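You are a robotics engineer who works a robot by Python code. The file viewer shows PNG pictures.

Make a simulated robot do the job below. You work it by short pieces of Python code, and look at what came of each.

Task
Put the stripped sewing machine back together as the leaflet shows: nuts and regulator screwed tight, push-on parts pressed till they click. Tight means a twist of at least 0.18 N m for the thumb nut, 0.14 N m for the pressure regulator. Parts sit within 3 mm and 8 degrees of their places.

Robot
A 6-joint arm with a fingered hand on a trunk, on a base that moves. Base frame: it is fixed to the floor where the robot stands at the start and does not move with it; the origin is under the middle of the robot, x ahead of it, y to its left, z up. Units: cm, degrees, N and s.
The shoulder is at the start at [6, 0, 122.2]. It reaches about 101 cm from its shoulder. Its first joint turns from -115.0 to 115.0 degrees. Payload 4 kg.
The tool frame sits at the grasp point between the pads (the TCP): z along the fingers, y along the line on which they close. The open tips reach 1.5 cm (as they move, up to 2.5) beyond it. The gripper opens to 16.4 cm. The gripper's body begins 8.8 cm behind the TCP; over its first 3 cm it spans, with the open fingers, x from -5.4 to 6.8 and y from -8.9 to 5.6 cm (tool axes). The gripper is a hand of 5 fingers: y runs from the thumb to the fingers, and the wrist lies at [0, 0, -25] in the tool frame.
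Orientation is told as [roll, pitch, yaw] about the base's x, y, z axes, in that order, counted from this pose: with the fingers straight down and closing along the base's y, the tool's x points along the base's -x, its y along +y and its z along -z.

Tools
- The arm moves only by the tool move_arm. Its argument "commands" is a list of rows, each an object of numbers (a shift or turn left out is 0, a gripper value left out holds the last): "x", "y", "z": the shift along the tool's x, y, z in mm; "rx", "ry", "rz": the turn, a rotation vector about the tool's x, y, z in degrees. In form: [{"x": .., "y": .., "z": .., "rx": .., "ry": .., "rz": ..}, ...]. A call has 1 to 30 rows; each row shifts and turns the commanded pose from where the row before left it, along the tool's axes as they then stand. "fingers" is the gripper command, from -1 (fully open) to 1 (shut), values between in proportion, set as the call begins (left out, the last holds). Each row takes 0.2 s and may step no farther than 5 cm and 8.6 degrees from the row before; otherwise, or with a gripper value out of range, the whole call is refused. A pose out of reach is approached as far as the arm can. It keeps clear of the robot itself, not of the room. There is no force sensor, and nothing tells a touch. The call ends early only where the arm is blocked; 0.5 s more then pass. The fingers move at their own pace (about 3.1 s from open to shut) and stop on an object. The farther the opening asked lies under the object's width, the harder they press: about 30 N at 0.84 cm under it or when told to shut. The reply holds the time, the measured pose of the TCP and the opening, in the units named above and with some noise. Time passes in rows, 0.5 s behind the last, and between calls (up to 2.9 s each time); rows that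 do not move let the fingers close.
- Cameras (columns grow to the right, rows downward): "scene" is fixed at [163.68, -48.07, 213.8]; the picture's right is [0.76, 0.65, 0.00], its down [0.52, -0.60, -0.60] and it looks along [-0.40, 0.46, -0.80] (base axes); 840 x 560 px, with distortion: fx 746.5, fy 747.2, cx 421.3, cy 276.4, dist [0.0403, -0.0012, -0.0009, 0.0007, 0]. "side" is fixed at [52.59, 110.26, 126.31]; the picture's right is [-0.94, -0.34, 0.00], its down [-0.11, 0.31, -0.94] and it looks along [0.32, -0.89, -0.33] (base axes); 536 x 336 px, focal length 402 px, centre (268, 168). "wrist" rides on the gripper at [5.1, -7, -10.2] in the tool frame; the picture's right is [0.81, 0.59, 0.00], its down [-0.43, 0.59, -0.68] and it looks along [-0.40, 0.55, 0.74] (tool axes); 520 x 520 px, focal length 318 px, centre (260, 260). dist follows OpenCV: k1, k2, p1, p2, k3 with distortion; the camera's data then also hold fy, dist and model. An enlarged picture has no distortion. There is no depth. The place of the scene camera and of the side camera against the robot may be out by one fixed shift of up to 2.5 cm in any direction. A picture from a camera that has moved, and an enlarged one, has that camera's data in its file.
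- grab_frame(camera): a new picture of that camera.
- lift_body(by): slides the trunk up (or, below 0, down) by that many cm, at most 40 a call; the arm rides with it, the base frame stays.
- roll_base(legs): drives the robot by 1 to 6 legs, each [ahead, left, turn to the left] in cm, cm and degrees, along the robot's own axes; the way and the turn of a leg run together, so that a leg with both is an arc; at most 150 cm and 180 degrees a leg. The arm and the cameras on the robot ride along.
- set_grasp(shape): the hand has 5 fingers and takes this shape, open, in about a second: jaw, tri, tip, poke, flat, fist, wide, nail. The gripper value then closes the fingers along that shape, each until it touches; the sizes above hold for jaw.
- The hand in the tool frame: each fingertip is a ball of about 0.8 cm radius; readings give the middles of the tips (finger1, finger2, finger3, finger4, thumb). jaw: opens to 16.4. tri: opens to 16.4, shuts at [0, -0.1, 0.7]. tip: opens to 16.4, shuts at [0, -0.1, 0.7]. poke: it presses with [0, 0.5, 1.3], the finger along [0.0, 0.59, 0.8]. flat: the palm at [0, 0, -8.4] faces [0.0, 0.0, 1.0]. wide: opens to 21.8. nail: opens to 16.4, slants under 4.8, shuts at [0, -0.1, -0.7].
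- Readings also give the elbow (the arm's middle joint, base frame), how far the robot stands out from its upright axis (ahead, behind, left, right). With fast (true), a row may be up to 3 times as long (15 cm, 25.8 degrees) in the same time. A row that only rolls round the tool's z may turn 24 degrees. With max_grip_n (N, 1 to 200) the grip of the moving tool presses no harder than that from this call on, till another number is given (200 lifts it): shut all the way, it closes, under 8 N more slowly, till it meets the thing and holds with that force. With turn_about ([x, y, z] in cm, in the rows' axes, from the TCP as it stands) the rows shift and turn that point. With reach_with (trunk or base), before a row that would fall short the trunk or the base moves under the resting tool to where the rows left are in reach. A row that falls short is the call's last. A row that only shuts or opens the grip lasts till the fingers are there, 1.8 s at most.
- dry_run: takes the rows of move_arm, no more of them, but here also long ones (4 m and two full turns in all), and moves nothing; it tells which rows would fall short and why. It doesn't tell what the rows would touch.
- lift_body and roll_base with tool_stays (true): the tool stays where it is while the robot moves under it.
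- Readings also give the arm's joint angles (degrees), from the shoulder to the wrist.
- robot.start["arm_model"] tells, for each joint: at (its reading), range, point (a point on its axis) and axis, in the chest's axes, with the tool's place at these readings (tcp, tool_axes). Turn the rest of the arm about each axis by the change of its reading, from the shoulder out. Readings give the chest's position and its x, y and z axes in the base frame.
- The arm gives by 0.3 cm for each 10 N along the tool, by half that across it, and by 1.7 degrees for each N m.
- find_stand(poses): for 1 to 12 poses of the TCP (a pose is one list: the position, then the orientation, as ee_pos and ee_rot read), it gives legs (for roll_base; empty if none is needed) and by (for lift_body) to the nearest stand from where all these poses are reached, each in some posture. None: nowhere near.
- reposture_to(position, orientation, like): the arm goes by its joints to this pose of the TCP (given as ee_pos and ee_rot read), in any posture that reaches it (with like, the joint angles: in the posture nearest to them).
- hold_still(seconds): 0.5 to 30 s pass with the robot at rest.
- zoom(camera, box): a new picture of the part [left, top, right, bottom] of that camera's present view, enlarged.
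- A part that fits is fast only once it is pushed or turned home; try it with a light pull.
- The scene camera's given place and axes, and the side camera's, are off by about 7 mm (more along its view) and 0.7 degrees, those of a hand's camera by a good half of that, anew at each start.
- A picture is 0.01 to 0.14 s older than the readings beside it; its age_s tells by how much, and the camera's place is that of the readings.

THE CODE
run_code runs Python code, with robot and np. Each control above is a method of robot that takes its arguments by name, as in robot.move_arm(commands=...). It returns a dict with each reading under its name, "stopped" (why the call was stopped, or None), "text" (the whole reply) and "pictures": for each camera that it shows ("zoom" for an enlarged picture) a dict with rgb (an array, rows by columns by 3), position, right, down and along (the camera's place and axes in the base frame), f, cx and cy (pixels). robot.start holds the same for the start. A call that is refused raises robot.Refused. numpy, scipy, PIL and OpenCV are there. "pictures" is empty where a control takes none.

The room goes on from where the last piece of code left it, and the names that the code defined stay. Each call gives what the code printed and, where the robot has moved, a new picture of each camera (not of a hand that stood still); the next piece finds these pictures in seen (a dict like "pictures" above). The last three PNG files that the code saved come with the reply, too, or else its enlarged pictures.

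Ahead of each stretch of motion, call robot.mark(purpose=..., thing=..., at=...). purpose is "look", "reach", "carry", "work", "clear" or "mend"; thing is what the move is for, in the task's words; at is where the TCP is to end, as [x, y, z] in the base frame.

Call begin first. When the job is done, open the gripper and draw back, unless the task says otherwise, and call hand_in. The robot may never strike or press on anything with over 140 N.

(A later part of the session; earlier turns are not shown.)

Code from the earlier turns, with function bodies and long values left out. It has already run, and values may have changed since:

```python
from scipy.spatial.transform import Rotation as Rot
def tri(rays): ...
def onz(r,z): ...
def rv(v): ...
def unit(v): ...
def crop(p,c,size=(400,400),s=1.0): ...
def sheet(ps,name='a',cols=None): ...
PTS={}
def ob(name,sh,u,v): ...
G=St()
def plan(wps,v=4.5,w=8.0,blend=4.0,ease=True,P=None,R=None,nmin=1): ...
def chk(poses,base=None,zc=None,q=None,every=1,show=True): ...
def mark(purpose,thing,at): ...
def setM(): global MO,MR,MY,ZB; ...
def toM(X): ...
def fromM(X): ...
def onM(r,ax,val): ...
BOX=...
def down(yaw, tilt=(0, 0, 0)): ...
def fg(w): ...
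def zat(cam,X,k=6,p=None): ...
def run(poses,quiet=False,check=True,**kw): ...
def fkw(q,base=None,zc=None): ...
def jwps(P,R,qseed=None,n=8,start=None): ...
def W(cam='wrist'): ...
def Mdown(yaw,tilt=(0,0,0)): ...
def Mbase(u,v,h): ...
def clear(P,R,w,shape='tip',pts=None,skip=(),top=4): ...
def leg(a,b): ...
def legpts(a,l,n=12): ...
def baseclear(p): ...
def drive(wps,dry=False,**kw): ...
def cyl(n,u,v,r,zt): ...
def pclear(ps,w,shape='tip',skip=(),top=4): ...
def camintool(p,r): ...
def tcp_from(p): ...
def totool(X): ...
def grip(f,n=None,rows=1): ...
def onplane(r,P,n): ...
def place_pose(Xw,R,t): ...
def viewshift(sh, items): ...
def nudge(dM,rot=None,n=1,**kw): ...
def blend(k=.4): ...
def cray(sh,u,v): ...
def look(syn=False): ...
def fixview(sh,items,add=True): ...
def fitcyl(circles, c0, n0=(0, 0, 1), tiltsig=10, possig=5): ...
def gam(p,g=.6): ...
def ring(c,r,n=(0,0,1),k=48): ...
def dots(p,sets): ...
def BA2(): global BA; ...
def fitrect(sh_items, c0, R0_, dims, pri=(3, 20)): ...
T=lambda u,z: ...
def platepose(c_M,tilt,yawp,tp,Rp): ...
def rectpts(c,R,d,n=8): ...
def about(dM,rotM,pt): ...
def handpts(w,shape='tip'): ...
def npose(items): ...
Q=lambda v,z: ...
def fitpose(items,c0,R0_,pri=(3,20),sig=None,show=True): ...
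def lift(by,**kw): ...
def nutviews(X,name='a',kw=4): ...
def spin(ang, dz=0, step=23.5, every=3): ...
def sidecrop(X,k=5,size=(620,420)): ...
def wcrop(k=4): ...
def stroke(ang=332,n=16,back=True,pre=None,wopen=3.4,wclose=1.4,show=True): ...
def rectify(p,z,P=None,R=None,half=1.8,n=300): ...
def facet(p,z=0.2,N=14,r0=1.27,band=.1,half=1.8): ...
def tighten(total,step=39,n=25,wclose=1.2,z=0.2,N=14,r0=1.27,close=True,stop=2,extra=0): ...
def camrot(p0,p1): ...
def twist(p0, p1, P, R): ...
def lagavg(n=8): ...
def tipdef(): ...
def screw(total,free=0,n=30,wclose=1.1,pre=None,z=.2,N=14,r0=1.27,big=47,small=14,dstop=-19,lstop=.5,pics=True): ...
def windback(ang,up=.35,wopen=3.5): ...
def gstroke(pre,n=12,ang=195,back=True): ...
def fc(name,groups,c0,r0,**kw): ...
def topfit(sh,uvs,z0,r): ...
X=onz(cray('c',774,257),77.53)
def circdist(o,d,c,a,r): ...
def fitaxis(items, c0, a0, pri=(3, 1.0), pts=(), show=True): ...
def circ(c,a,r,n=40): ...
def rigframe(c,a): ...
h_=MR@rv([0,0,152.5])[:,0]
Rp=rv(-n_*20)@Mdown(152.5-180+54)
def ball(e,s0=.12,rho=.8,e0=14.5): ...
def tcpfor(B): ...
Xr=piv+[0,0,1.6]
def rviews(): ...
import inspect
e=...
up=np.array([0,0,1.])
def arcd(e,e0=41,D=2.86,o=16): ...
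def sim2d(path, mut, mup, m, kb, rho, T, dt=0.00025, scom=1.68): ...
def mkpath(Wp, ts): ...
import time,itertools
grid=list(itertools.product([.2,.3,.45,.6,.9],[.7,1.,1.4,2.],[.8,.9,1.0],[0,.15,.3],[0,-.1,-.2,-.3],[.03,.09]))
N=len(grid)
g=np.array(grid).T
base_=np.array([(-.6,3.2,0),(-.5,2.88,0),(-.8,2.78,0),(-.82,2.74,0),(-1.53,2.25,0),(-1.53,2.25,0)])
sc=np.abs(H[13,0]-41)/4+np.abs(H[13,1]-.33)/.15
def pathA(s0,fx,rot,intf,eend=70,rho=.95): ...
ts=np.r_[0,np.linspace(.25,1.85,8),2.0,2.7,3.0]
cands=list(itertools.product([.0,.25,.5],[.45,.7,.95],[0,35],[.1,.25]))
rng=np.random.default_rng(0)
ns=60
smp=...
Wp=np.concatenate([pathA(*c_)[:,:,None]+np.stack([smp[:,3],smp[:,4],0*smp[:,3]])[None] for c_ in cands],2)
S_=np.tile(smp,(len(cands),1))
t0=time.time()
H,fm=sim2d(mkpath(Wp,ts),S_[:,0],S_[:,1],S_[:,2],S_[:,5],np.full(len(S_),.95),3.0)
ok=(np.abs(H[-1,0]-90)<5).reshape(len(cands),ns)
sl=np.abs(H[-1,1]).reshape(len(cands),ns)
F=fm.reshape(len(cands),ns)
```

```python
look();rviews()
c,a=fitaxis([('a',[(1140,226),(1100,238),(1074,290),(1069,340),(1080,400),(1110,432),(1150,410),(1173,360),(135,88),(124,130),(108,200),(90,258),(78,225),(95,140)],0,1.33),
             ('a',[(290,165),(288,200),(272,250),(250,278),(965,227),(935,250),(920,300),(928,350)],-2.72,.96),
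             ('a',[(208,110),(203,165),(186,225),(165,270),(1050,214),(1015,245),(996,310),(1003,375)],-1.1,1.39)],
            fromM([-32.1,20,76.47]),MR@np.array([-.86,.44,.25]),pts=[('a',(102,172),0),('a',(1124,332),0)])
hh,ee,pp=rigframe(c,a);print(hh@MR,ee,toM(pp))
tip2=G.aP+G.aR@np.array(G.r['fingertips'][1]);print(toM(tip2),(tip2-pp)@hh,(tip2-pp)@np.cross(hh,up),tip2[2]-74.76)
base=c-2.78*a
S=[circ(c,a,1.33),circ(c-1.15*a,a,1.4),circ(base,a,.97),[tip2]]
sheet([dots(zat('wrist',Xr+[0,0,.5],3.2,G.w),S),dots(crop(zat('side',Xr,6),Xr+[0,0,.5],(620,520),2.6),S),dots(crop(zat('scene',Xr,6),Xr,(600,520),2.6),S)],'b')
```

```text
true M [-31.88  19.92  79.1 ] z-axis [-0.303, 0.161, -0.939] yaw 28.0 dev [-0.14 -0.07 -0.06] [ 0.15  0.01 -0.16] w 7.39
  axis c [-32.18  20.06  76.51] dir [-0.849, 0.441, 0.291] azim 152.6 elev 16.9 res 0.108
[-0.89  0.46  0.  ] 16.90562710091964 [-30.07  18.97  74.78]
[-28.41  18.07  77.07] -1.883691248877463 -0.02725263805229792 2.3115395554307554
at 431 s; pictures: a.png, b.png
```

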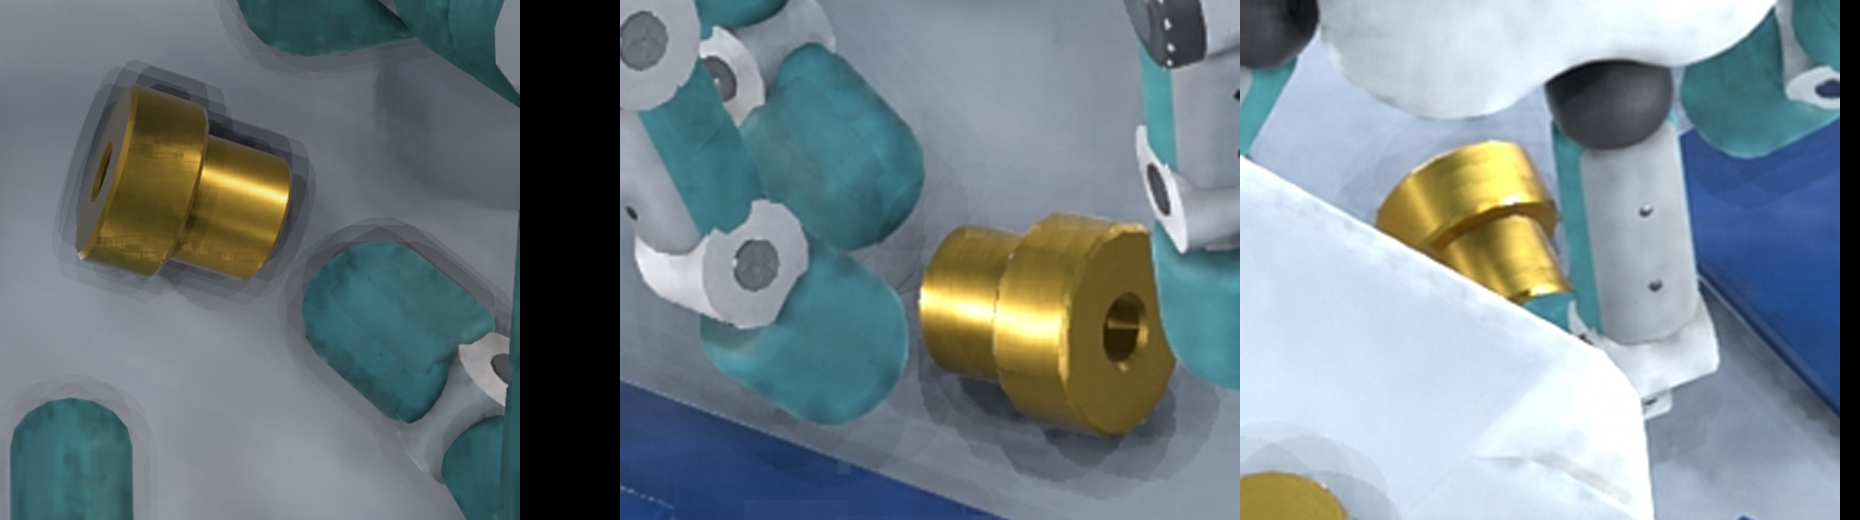

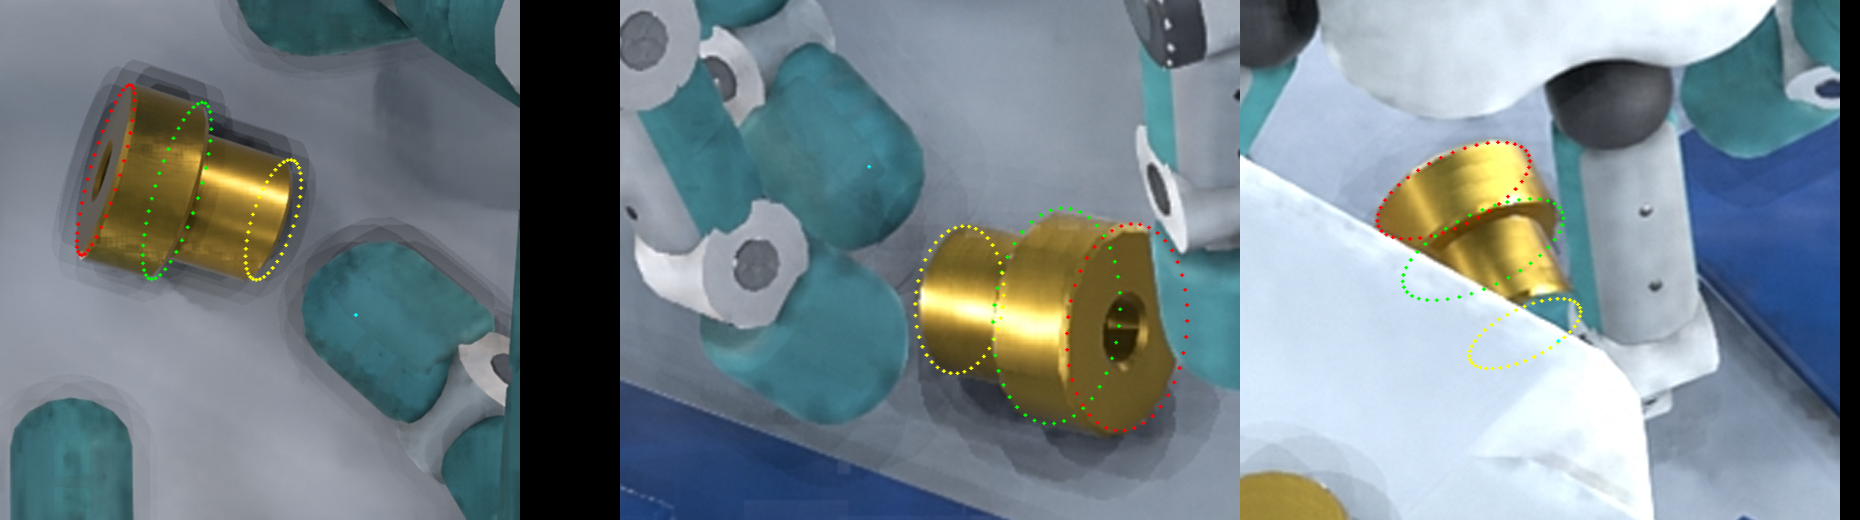

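```python
blend(.9)
pv=pp.copy();pv[2]=74.76;h2=unit(hh+h_);ax=np.cross(h2,up)   # +rotation about ax raises +h toward up
print((rv(10*ax)@h2)[2])
tT=np.array([2.6,3.58,.6])
def bp(x,z,rot,side=0):
    R=rv(rot*ax)@Rp;return pv+x*h2+z*up+side*ax-R@tT,R
print(toM(G.P+G.R@tT),(G.P+G.R@tT-pv)@h2,(G.P+G.R@tT-pv)@ax)
fin=[bp(-.85,2.7,8),bp(-1.55,1.7,22),bp(-3.4,1.8,22)]
for o in chk(fin,show=False): print(o[0].round(0),round(o[1],2))
print(BOX)
print(pclear(fin,7.4,'jaw',skip=('table','fplate')))
```

```text
0.17364817766693036
[-28.36  18.1   77.03] -1.9149531614902684 0.021095348852942307
[ 21.  41.   0. 115. -49.  38.  -6.] 0.0
[ 13.  47.   0. 111. -57.  51.   8.] 0.0
[ 11.  47.   0. 110. -55.  52.   8.] 0.0
{'bed': ([-22, -9.9, 76.5], [22, 9.9, 80.93]), 'plinth': ([-23.2, -11.2, 74.62], [23.2, 11.2, 76.5]), 'head': ([10.8, -10, 89.9], [19, 0.6, 102.9]), 'arm': ([-11, -8.4, 94.4], [10.8, -1, 102.85]), 'pillar': ([-22, -9.9, 80.84], [-11, 0.7, 102.85]), 'tray': ([-7.07, -7.6, 102.85], [9.95, -2, 104.78]), 'foot': ([13.8, -5, 85.8], [15.2, -0.6, 90]), 'reg': ([14.6, -5.2, 102], [15.6, -4.2, 104.1]), 'shaft': ([-27, -5.3, 96.8], [-22, -4.1, 98]), 'table': ([-58.4, -28.8, 70], [81.2, 36, 74.7]), 'leaflet': ([28, 13.3, 74.6], [73, 29, 102]), 'pin': ([-35.1, -2.38, 74.7], [-33.4, -0.68, 83.85]), 'felt': ([-44.2, -4.37, 74.7], [-39.3, 0.5300000000000002, 77.2]), 'dial': ([-51.3, -14.3, 74.7], [-46.5, -9.5, 76.8]), 'bluecap': ([-55.92, -5.7, 74.7], [-52.92, -2.7, 76.45]), 'orange': ([-49.519999999999996, 6.6, 74.7], [-46.22, 9.9, 76.8]), 'spool': ([-56.9, 18.3, 74.7], [-53.300000000000004, 21.900000000000002, 80.2]), 'tens': ([42.8, -5.1, 74.7], [45.8, -2.1, 78.5]), 'wheel': ([-9.3, 23.7, 74.7], [-1.7000000000000002, 31.3, 77.9]), 'board1': ([-45.8, -5.2, 74.7], [-31.5, 0.8, 75.5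]), 'board2': ([-6.5, -24.8, 74.7], [33, -14.8, 75.5]), 'tstud': ([6.45, -1, 97.8], [7.5, 0.35, 98.85]), 'dpeg': ([np.float64(-16.856595534963297), 0.7, np.float64(90.37431706417857)], [np.float64(-15.456595534963299), 2, np.float64(91.17431706417858)]), 'guide': ([1.1, 4.2, 81], [7.4, 6.7, 81.65]), 'fence': ([7.35, 3.45, 81], [8.6, 7.45, 82.65]), 'leafbase': ([28, 10, 74.6], [71, 29, 75.1]), 'strut2': ([60.5, 11, 74.6], [62.5, 29, 95]), 'nut1': ([-6.9, -6.1, 104.7], [-4.25, -3.5, 106.4]), 'nut2': ([7.1, -6.1, 104.7], [9.8, -3.5, 106.4]), 'nut3': ([3.65, 4.15, 81.6], [6.3, 6.75, 83.1]), 'fplate': ([-31.3, 20.4, 74.7], [-20.6, 33.3, 78]), 'boss': ([-13.5, -5.85, 102.8], [-11.45, -3.8, 103.5]), 'spstud': ([-18.6, -5.15, 102.8], [-17.95, -4.5, 103.8])}
3 rows, ikerr 0.00 q end [ 11.  47.   0. 110. -55.  52.   8.] min [ 11.  41.   0. 110. -57.  38.  -6.] max [ 21.  47.   0. 115. -49.  52.   8.] [(3.35, 'bed', 'palm', 2), (3.54, 'plinth', 'f2', 2), (3.85, 'bed', 'f2', 2), (4.7, 'bed', 'f3', 2)]
3.35
at 431 s; pictures: none, as the robot has not moved
```

```python
mark('mend','pressure regulator',bp(-1.55,1.7,22)[0])
run([bp(-1.8,2.8,0),bp(-1.45,3.25,0),bp(-.95,3.45,0),bp(-.6,3.4,0)],quiet=True);look()
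def tipinfo():
    t=G.aP+G.aR@np.array(G.r['fingertips'][1]);d=t-pv;print('tip x %.2f side %.2f z %.2f'%(d@h2,d@ax,d[2]),G.r['fingertips'][1]);return t
t=tipinfo();S=[[t],[t-.6*up],circ(base,a,.97)]
sheet([dots(zat('wrist',Xr+[0,0,.5],3.2,G.w),S),dots(crop(zat('side',Xr,6),Xr+[0,0,.5],(620,520),2.6),S),dots(crop(zat('scene',Xr,6),Xr,(600,520),2.6),S)],'b')
```

```text
true M [-32.88  20.74  80.24] z-axis [-0.301, 0.159, -0.94] yaw 28.1 dev [0.17 0.22 0.  ] [ 0.06 -0.16 -0.08] w 7.39
tip x -0.63 side 0.24 z 3.46 [2.55, 3.57, 0.56]
at 432 s; pictures: scene, wrist, side, b.png
```

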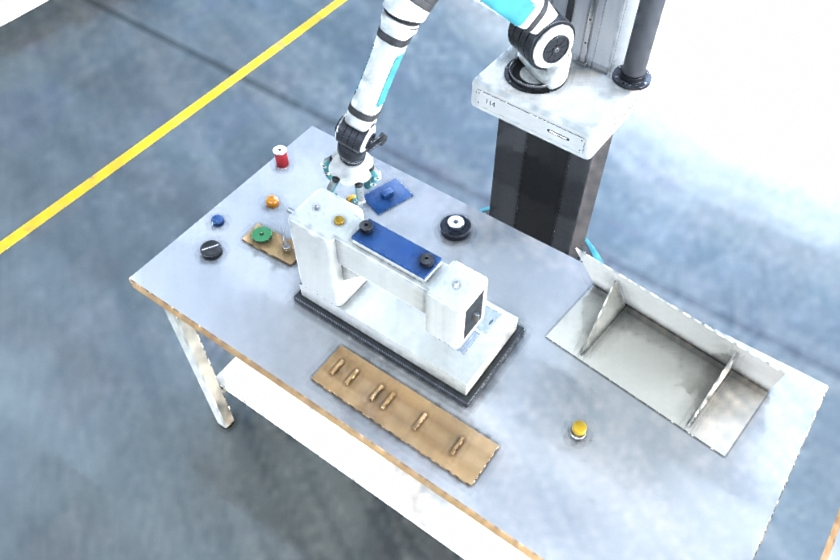

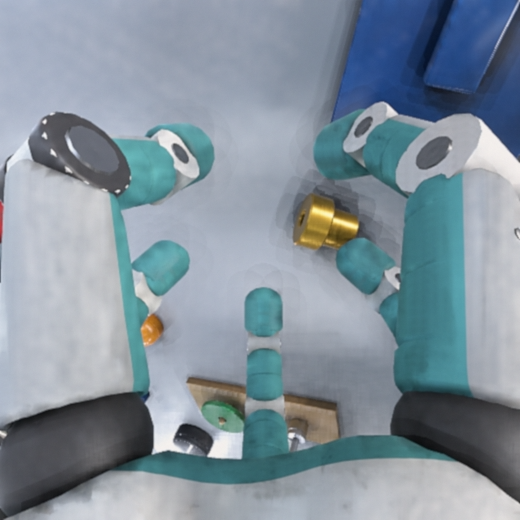

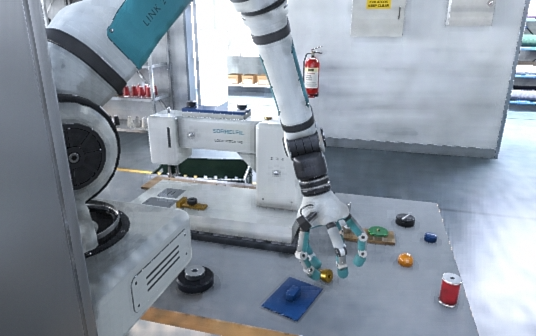

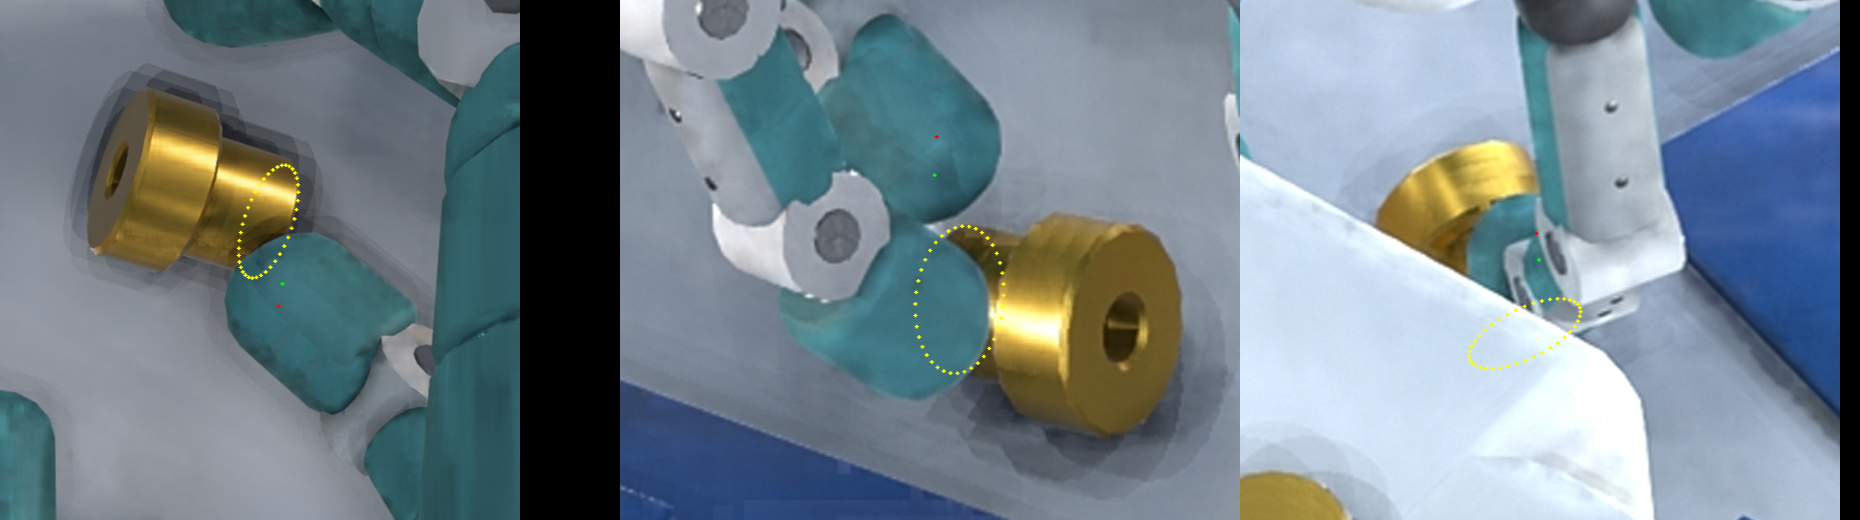

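```python
sd0=-.08
run([bp(-.6,3.1,0,sd0),bp(-.6,2.86,1,sd0),bp(-.7,2.78,3.5,sd0),bp(-.8,2.72,6,sd0),bp(-.9,2.66,8,sd0)],quiet=True);look();tipinfo();rviews()
```

```text
true M [-32.38  20.14  80.15] z-axis [-0.416, 0.214, -0.884] yaw 29.7 dev [ 0.15 -0.02  0.12] [-0.23  0.02 -0.09] w 7.34
tip x -0.87 side -0.10 z 2.92 [2.42, 3.44, 0.56]
at 434 s; pictures: scene, wrist, side, a.png
```

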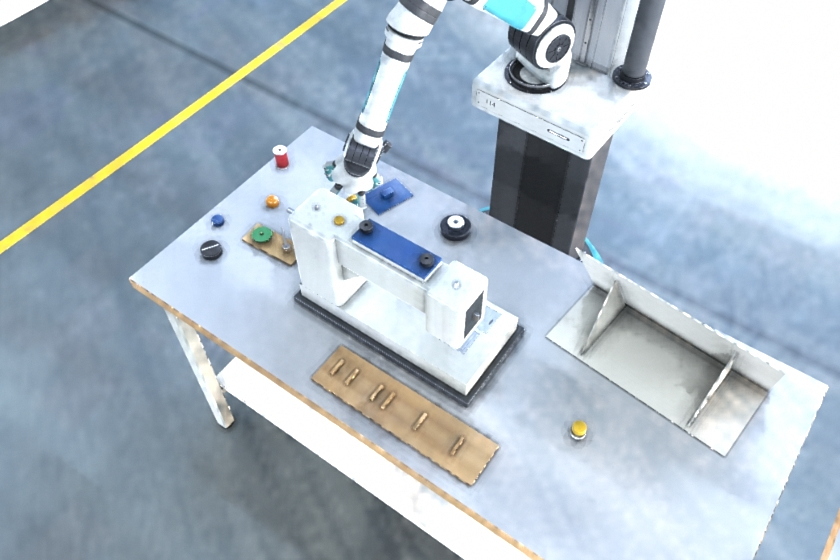

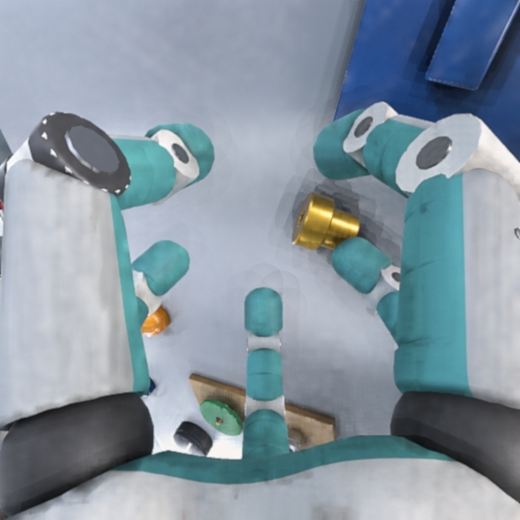

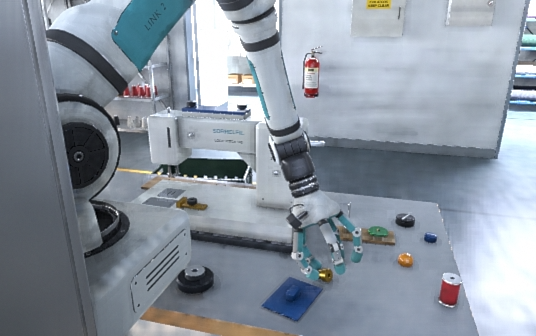

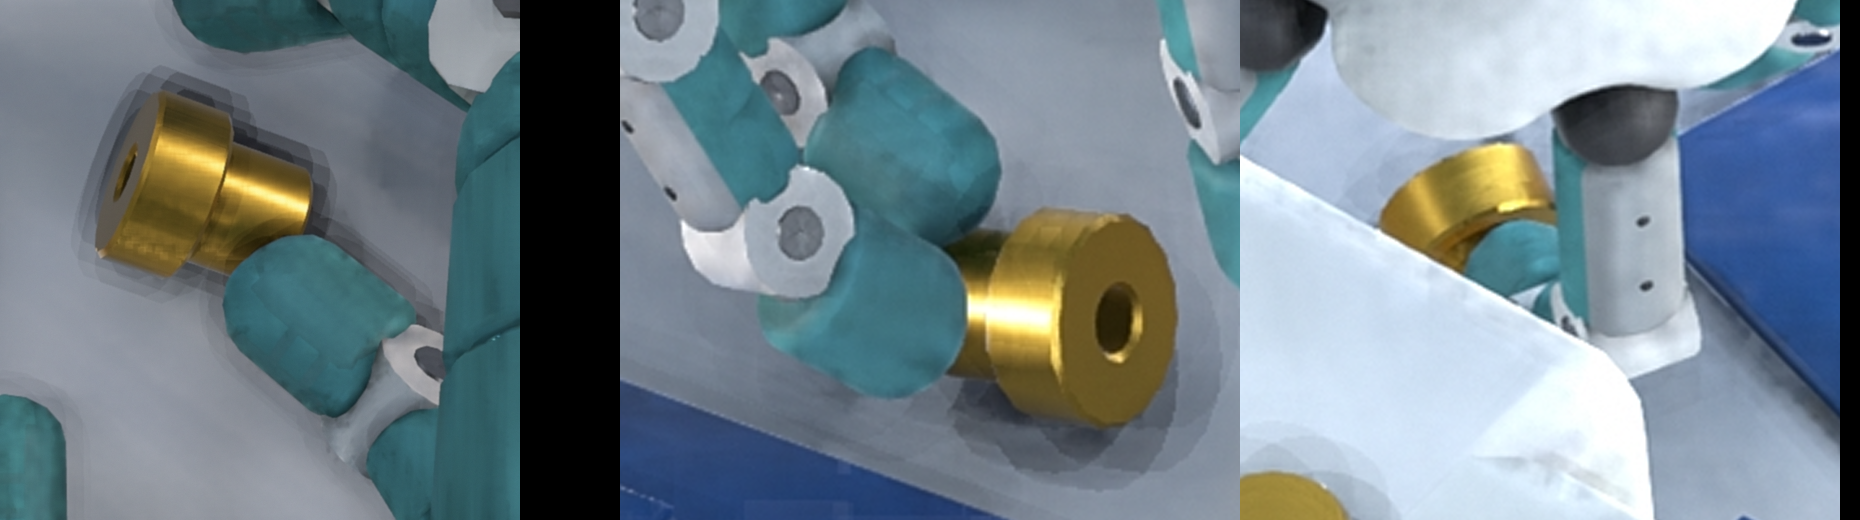

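```python
look();rviews()
```

```text
true M [-32.38  20.14  80.15] z-axis [-0.416, 0.214, -0.884] yaw 29.7 dev [ 0.15 -0.02  0.12] [-0.23  0.02 -0.09] w 7.34
at 434 s; pictures: a.png
```

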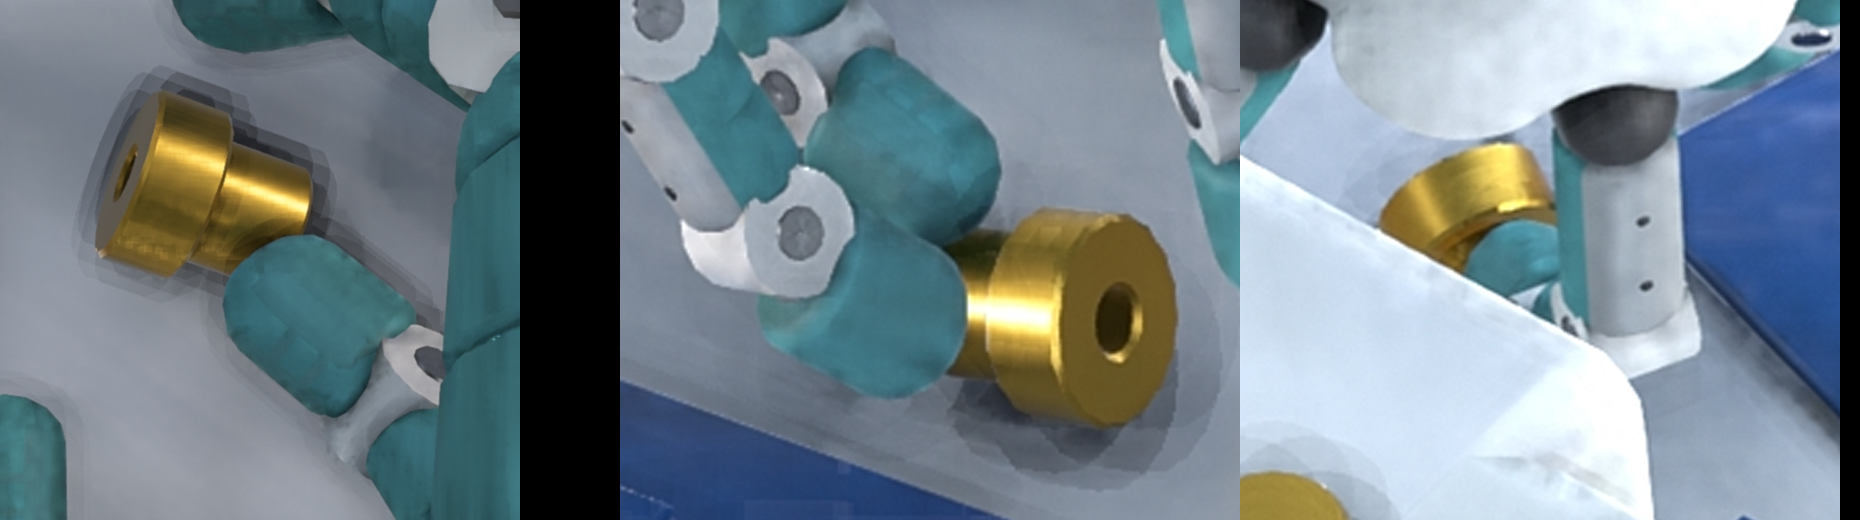

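```python
run([bp(-1.1,2.58,10,sd0),bp(-1.3,2.47,12,sd0),bp(-1.48,2.35,14,sd0),bp(-1.62,2.22,16,sd0)],quiet=True);look();tipinfo();rviews()
```

```text
true M [-31.56  19.69  79.98] z-axis [-0.522, 0.272, -0.809] yaw 31.9 dev [-0.02  0.05 -0.09] [-0.09  0.07 -0.18] w 7.44
tip x -1.67 side -0.11 z 1.88 [2.69, 3.79, 0.75]
at 435 s; pictures: scene, wrist, side, a.png
```

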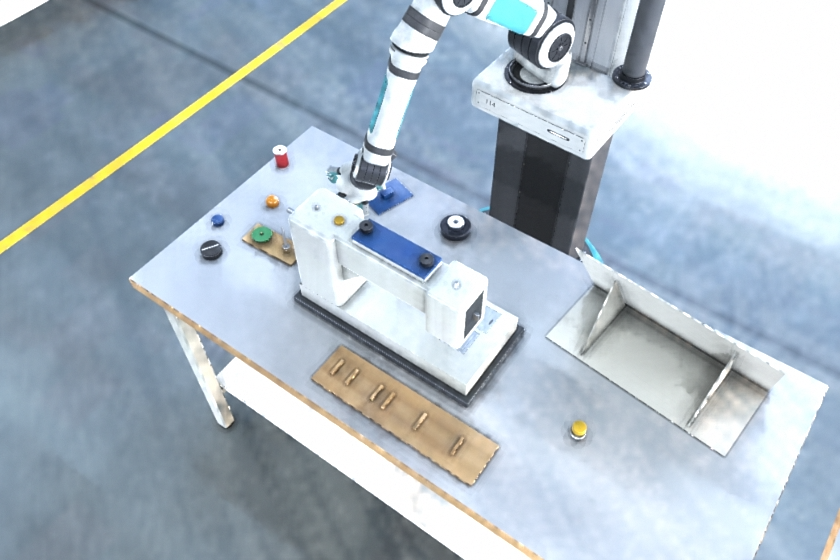

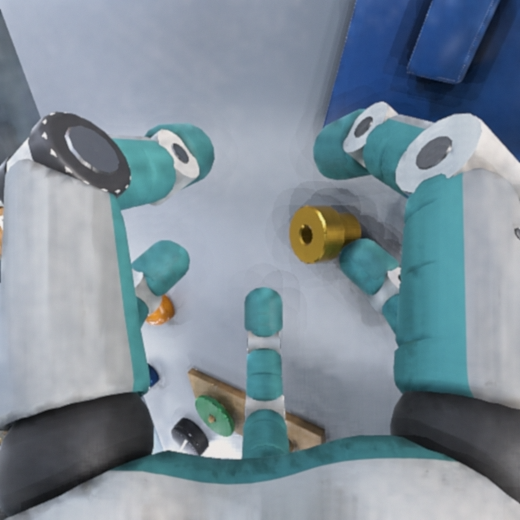

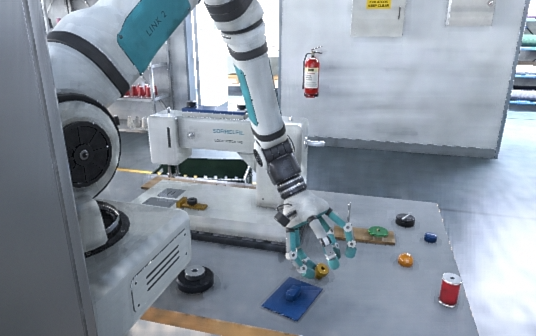

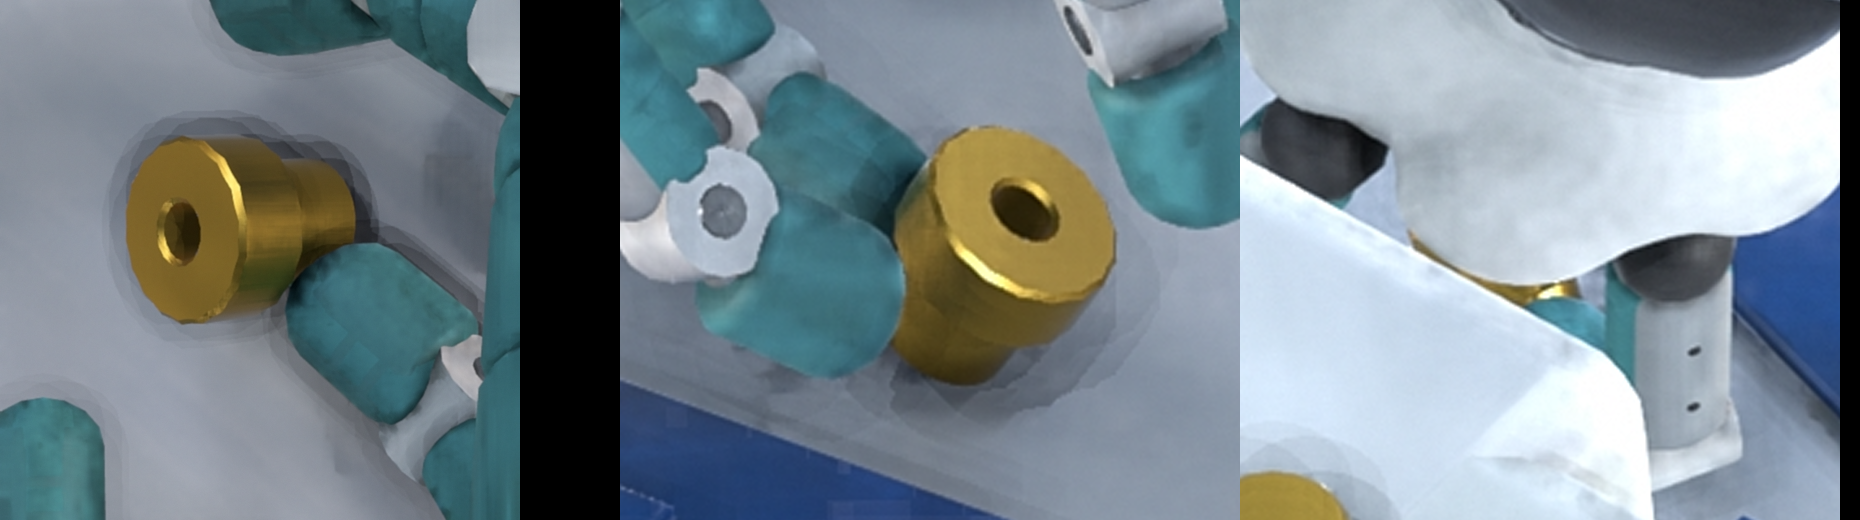

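```python
look();rviews()
c,a=fitaxis([('a',[(127,230),(134,185),(155,148),(190,138),(220,152),(238,190),(240,240),(228,290),(195,320),(160,305),(135,272)],0,1.33),
             ('a',[(985,127),(1040,138),(1090,178),(1114,235),(1100,278),(1050,297),(990,278),(945,225),(930,170),(945,140)],0,1.33)],
            fromM([-30.6,19.3,77.6]),MR@np.array([-.45,.22,.86]),pts=[('a',(179,232),0),('a',(1025,209),0)])
hh,ee,pp=rigframe(c,a);print(hh@MR,ee,toM(pp),(pp-pv)@h2);tipinfo()
```

```text
true M [-31.57  19.68  79.98] z-axis [-0.521, 0.272, -0.809] yaw 31.9 dev [-0.03  0.04 -0.09] [-0.1   0.06 -0.18] w 7.44
  axis c [-30.67  19.5   77.69] dir [-0.435, 0.231, 0.87] azim 152.0 elev 60.5 res 0.052
[-0.88  0.47  0.  ] 60.47650674953658 [-30.21  19.25  74.8 ] 0.25492187831786517
tip x -1.66 side -0.12 z 1.88 [2.69, 3.79, 0.75]
at 435 s; pictures: a.png
```

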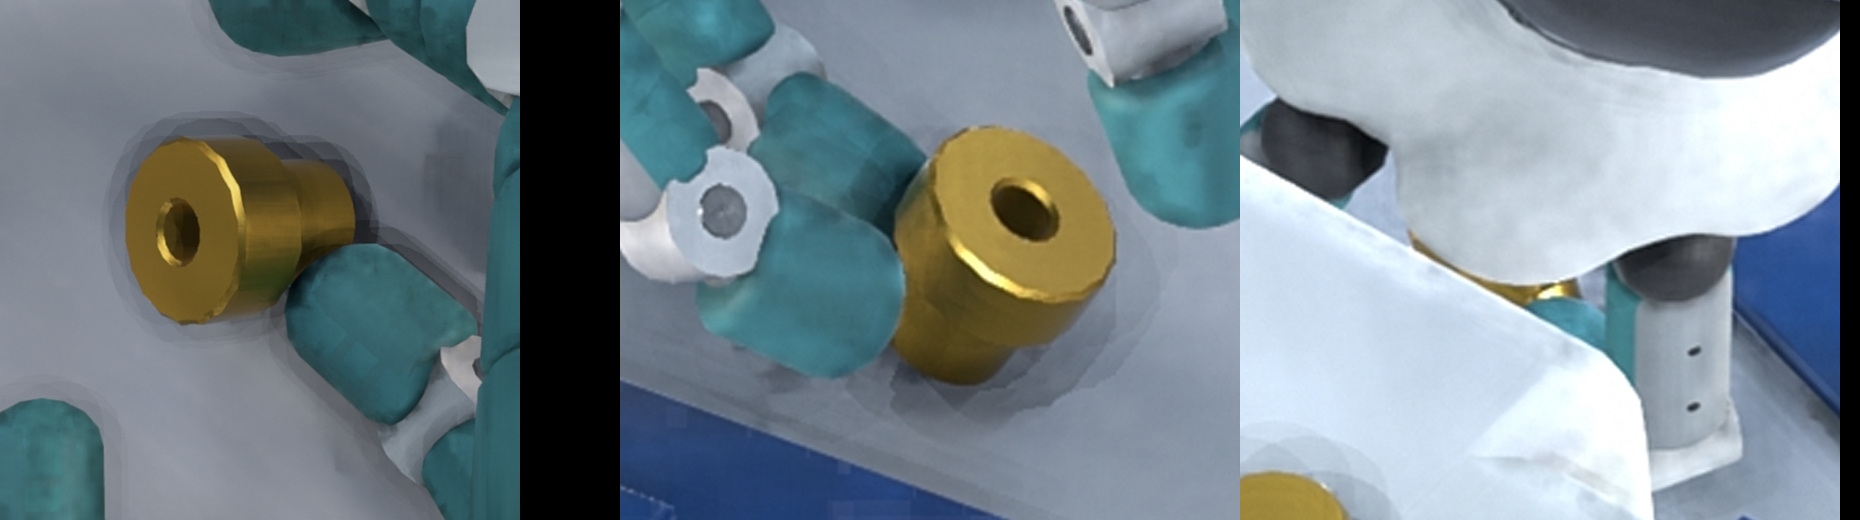

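```python
run([bp(-1.72,2.05,17.5,sd0),bp(-1.83,1.88,19,sd0),bp(-1.98,1.74,20,sd0),bp(-2.2,1.68,20,sd0),bp(-2.45,1.68,20,sd0),bp(-2.75,1.72,20,sd0),bp(-3.05,1.8,20,sd0),bp(-3.35,1.9,20,sd0)],quiet=True);look();tipinfo();rviews()
```

```text
true M [-29.56  18.83  79.79] z-axis [-0.573, 0.296, -0.764] yaw 33.4 dev [ 0.24  0.09 -0.18] [-0.05  0.24  0.01] w 7.4
tip x -3.61 side 0.06 z 1.50 [2.69, 3.78, 0.7]
at 437 s; pictures: scene, wrist, side, a.png
```

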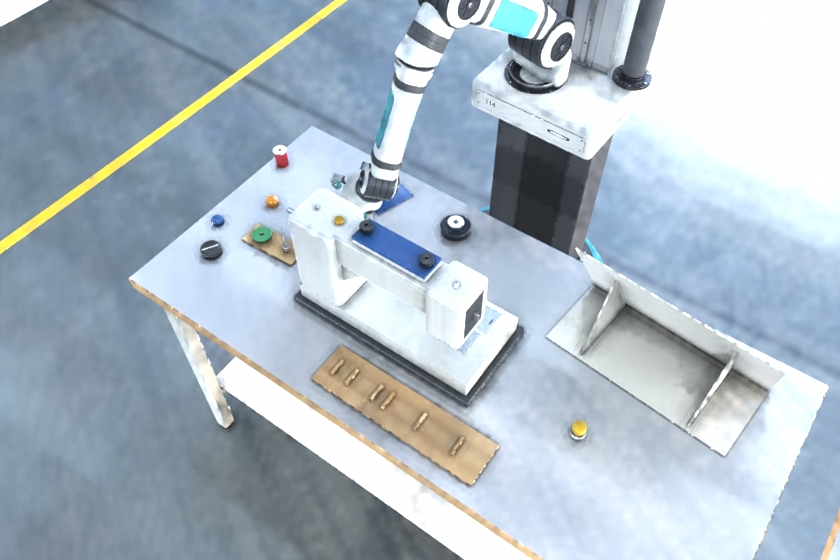

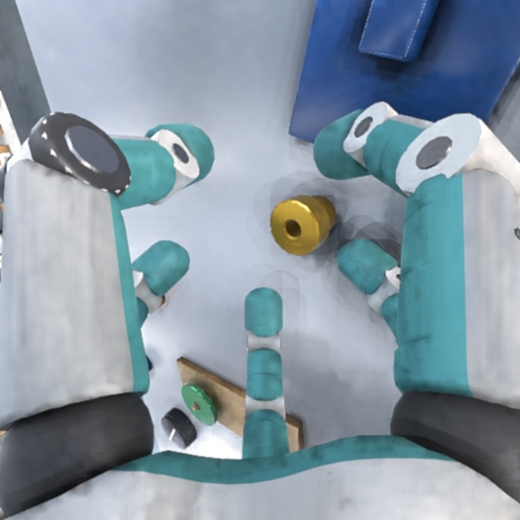

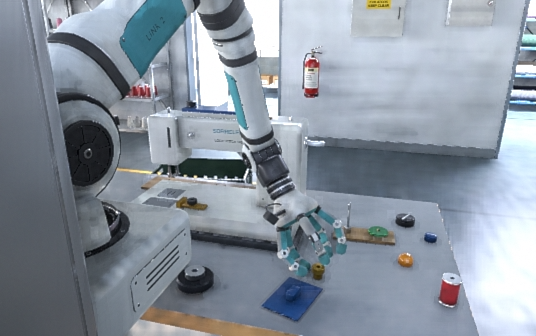

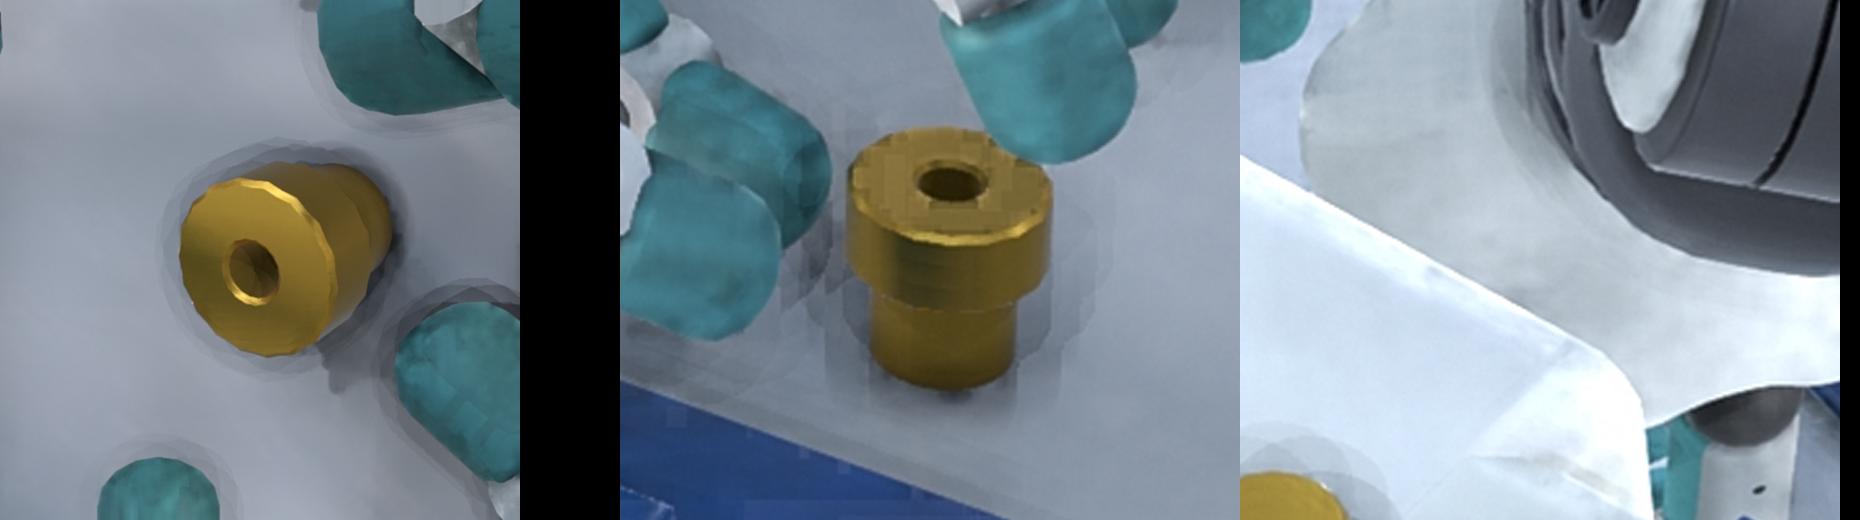

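```python
look();rviews()
c,a=fitaxis([('a',[(180,262),(193,210),(225,183),(275,186),(312,225),(329,280),(315,335),(270,355),(225,340),(193,303)],0,1.33),
             ('a',[(850,180),(880,143),(945,127),(1010,148),(1050,190),(1020,228),(950,238),(880,220)],0,1.33),('a',[(870,340),(900,377),(945,390),(990,378),(1015,345)],-2.72,.96)],
            fromM([-29.4,18.7,77.5]),up,pri=(3,.02),pts=[('a',(251,272),0),('a',(953,181),0)])
```

```text
true M [-29.56  18.83  79.79] z-axis [-0.573, 0.296, -0.764] yaw 33.4 dev [ 0.24  0.09 -0.18] [-0.05  0.24  0.01] w 7.4
  axis c [-29.59  18.85  77.5 ] dir [0.003, 0.021, 1.0] azim 82.9 elev 88.8 res 0.110
at 437 s; pictures: a.png
```

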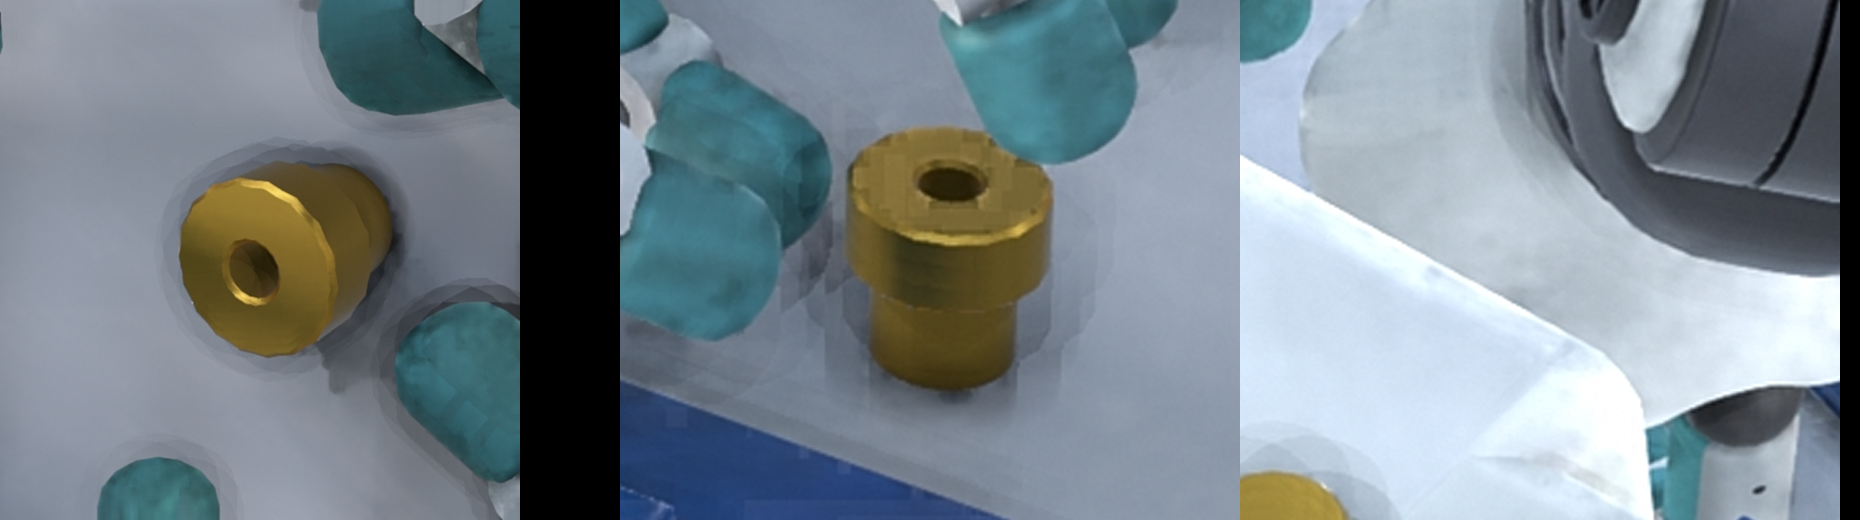

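```python
blend(.5)
Xreg=fromM([-29.58,18.78,77.5]);Rg=Mdown(60)
mark('reach','pressure regulator',Xreg-[0,0,.25])
Rm=Rot.from_rotvec(Rot.from_matrix(Rg@G.R.T).as_rotvec()*.5).as_matrix()@G.R
ps=plan([(Xreg+[0,0,1.6],Rm),(Xreg-[0,0,.2],Rg)],v=1.2,w=7.5,blend=1)
print(pclear(ps,7.4,'jaw',skip=('fplate',)),[round(min((p+r@t)[2] for t in np.array(G.r['fingertips'])),2) for p,r in ps])
run(ps,quiet=True);look();nutviews(Xreg-[0,0,1])
```

```text
9 rows, ikerr 0.00 q end [ 31.  41.   0. 115.  -0.  24. -93.] min [ 13.  39.   0. 113. -55.  23. -93.] max [ 31.  45.   0. 118.  -0.  46.   3.] [(0.81, 'table', 'f2', 0), (0.92, 'table', 'f1', 8), (0.92, 'table', 'f3', 8), (0.92, 'table', 'f4', 8)]
0.81 [np.float64(76.4), np.float64(76.51), np.float64(76.65), np.float64(76.8), np.float64(76.79), np.float64(76.72), np.float64(76.66), np.float64(76.62), np.float64(76.6)]
  true M [-29.71  18.66  77.32] z-axis [-0.002, -0.0, -1.0] yaw 59.9 dev [-0.13 -0.12  0.02] [-0.01  0.13 -0.06] w 7.4
at 439 s; pictures: scene, wrist, side, a.png
```

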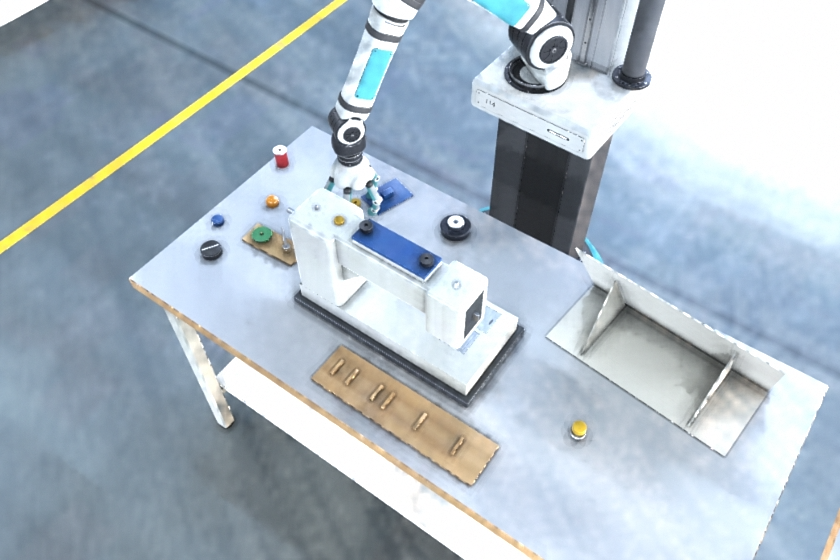

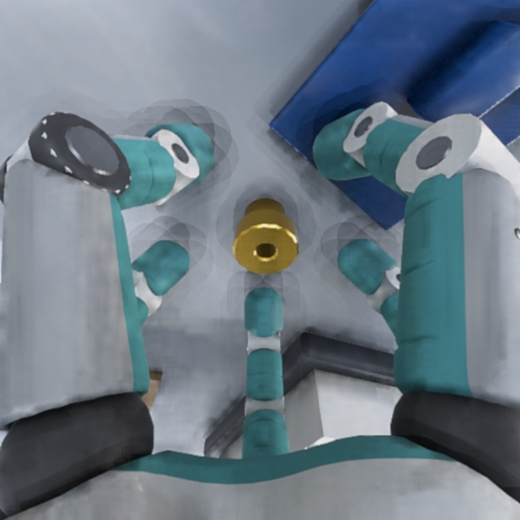

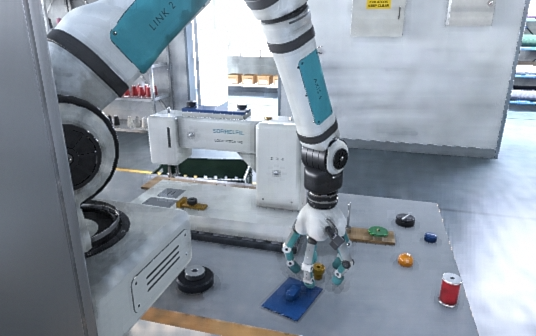

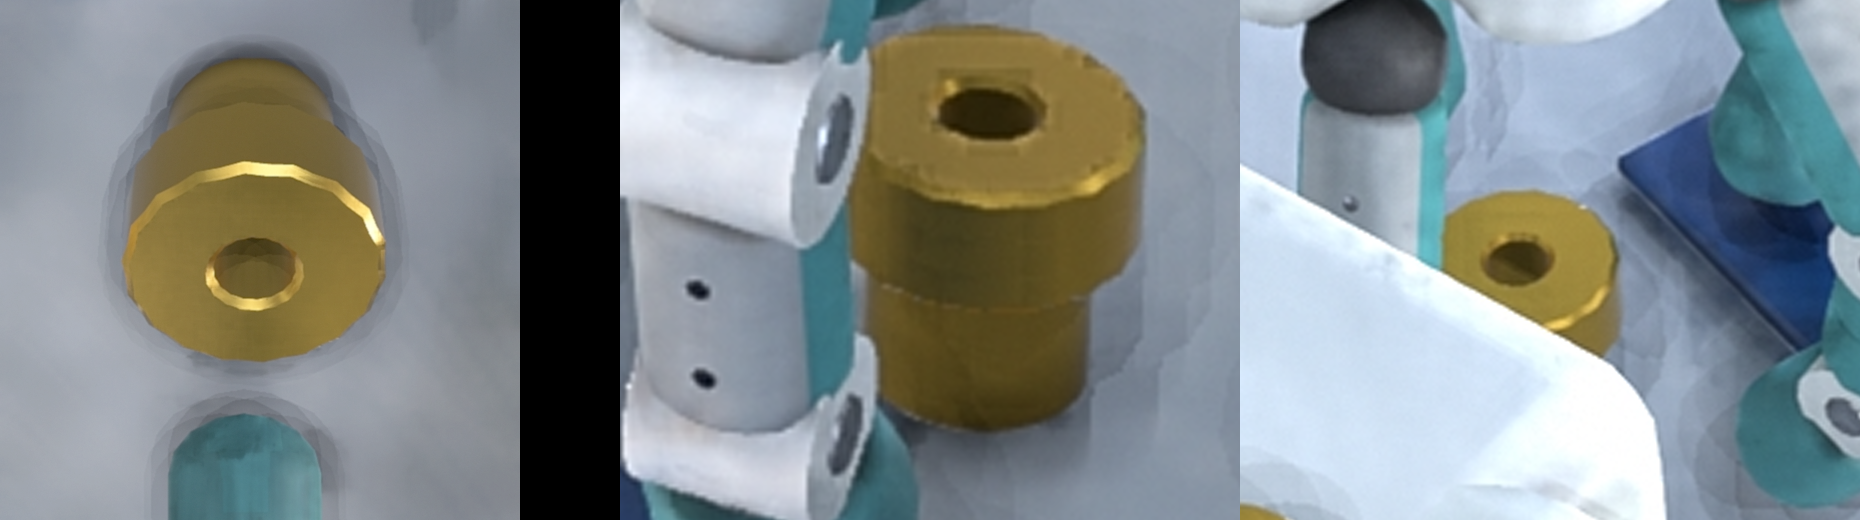

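```python
X=onz('a',255,274,77.5) if True else None
print(toM(X),'tool',((X-G.aP)@G.aR).round(2))
X2,e=tri([cray('a',255,274),cray('a',990,107),cray('a',1517,258)]);print(toM(X2),e,((X2-G.aP)@G.aR).round(2))
```

```text
Traceback (most recent call last):
  File "code239", line 1, in <module>
    X=onz('a',255,274,77.5) if True else None
      ~~~^^^^^^^^^^^^^^^^^^
TypeError: onz() takes 2 positional arguments but 4 were given
at 439 s; pictures: none, as the robot has not moved
```

```python
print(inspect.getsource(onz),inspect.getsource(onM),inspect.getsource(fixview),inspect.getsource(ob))
X=onz(cray('a',255,274),77.5)
print(toM(X),'tool',((X-G.aP)@G.aR).round(2))
X2,e=tri([cray('a',255,274),cray('a',990,107),cray('a',1517,258)]);print(toM(X2),e,((X2-G.aP)@G.aR).round(2))
```

```text
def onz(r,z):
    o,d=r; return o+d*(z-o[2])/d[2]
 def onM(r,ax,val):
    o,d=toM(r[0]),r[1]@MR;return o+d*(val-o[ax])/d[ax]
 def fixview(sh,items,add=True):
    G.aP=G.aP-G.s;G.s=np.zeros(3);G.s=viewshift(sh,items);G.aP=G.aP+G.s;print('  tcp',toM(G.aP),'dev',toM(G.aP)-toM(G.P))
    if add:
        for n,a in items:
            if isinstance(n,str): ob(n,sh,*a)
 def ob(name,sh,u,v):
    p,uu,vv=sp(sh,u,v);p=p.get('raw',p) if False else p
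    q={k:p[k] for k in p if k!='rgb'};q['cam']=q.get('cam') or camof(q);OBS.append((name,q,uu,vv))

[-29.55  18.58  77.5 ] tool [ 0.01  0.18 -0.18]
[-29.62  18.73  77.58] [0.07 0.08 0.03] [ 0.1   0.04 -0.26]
at 439 s; pictures: none, as the robot has not moved
```

```python
run([(G.P+MR@np.array([.06,0,-.08]),G.R)]*7,quiet=True,fingers=fg(1.0),max_grip_n=24);print(G.r['width'],G.r['fingertips'])
mark('carry','pressure regulator',PTS['studReg']+[0,0,3.4])
run([(G.P+[0,0,z],G.R) for z in (.5,1.4,2.4,3.0)],quiet=True);look();print(G.r['fingertips']);nutviews(Xreg+[0,0,2])
```

```text
2.16 [[1.71, -0.52, 0.6], [1.15, 1.49, 0.75], [-1.13, 1.5, 0.65], [-1.81, -0.69, 0.57], [-0.01, -1.78, 0.59]]
  true M [-29.67  18.87  80.29] z-axis [-0.002, 0.0, -1.0] yaw 60.0 dev [-0.15  0.09  0.07] [ 0.    0.09 -0.01] w 2.12
[[1.27, -0.37, 0.43], [0.9, 1.15, 0.37], [-0.89, 1.17, 0.47], [-1.36, -0.34, 0.38], [-0.01, -1.43, 0.38]]
at 444 s; pictures: scene, wrist, side, a.png
```

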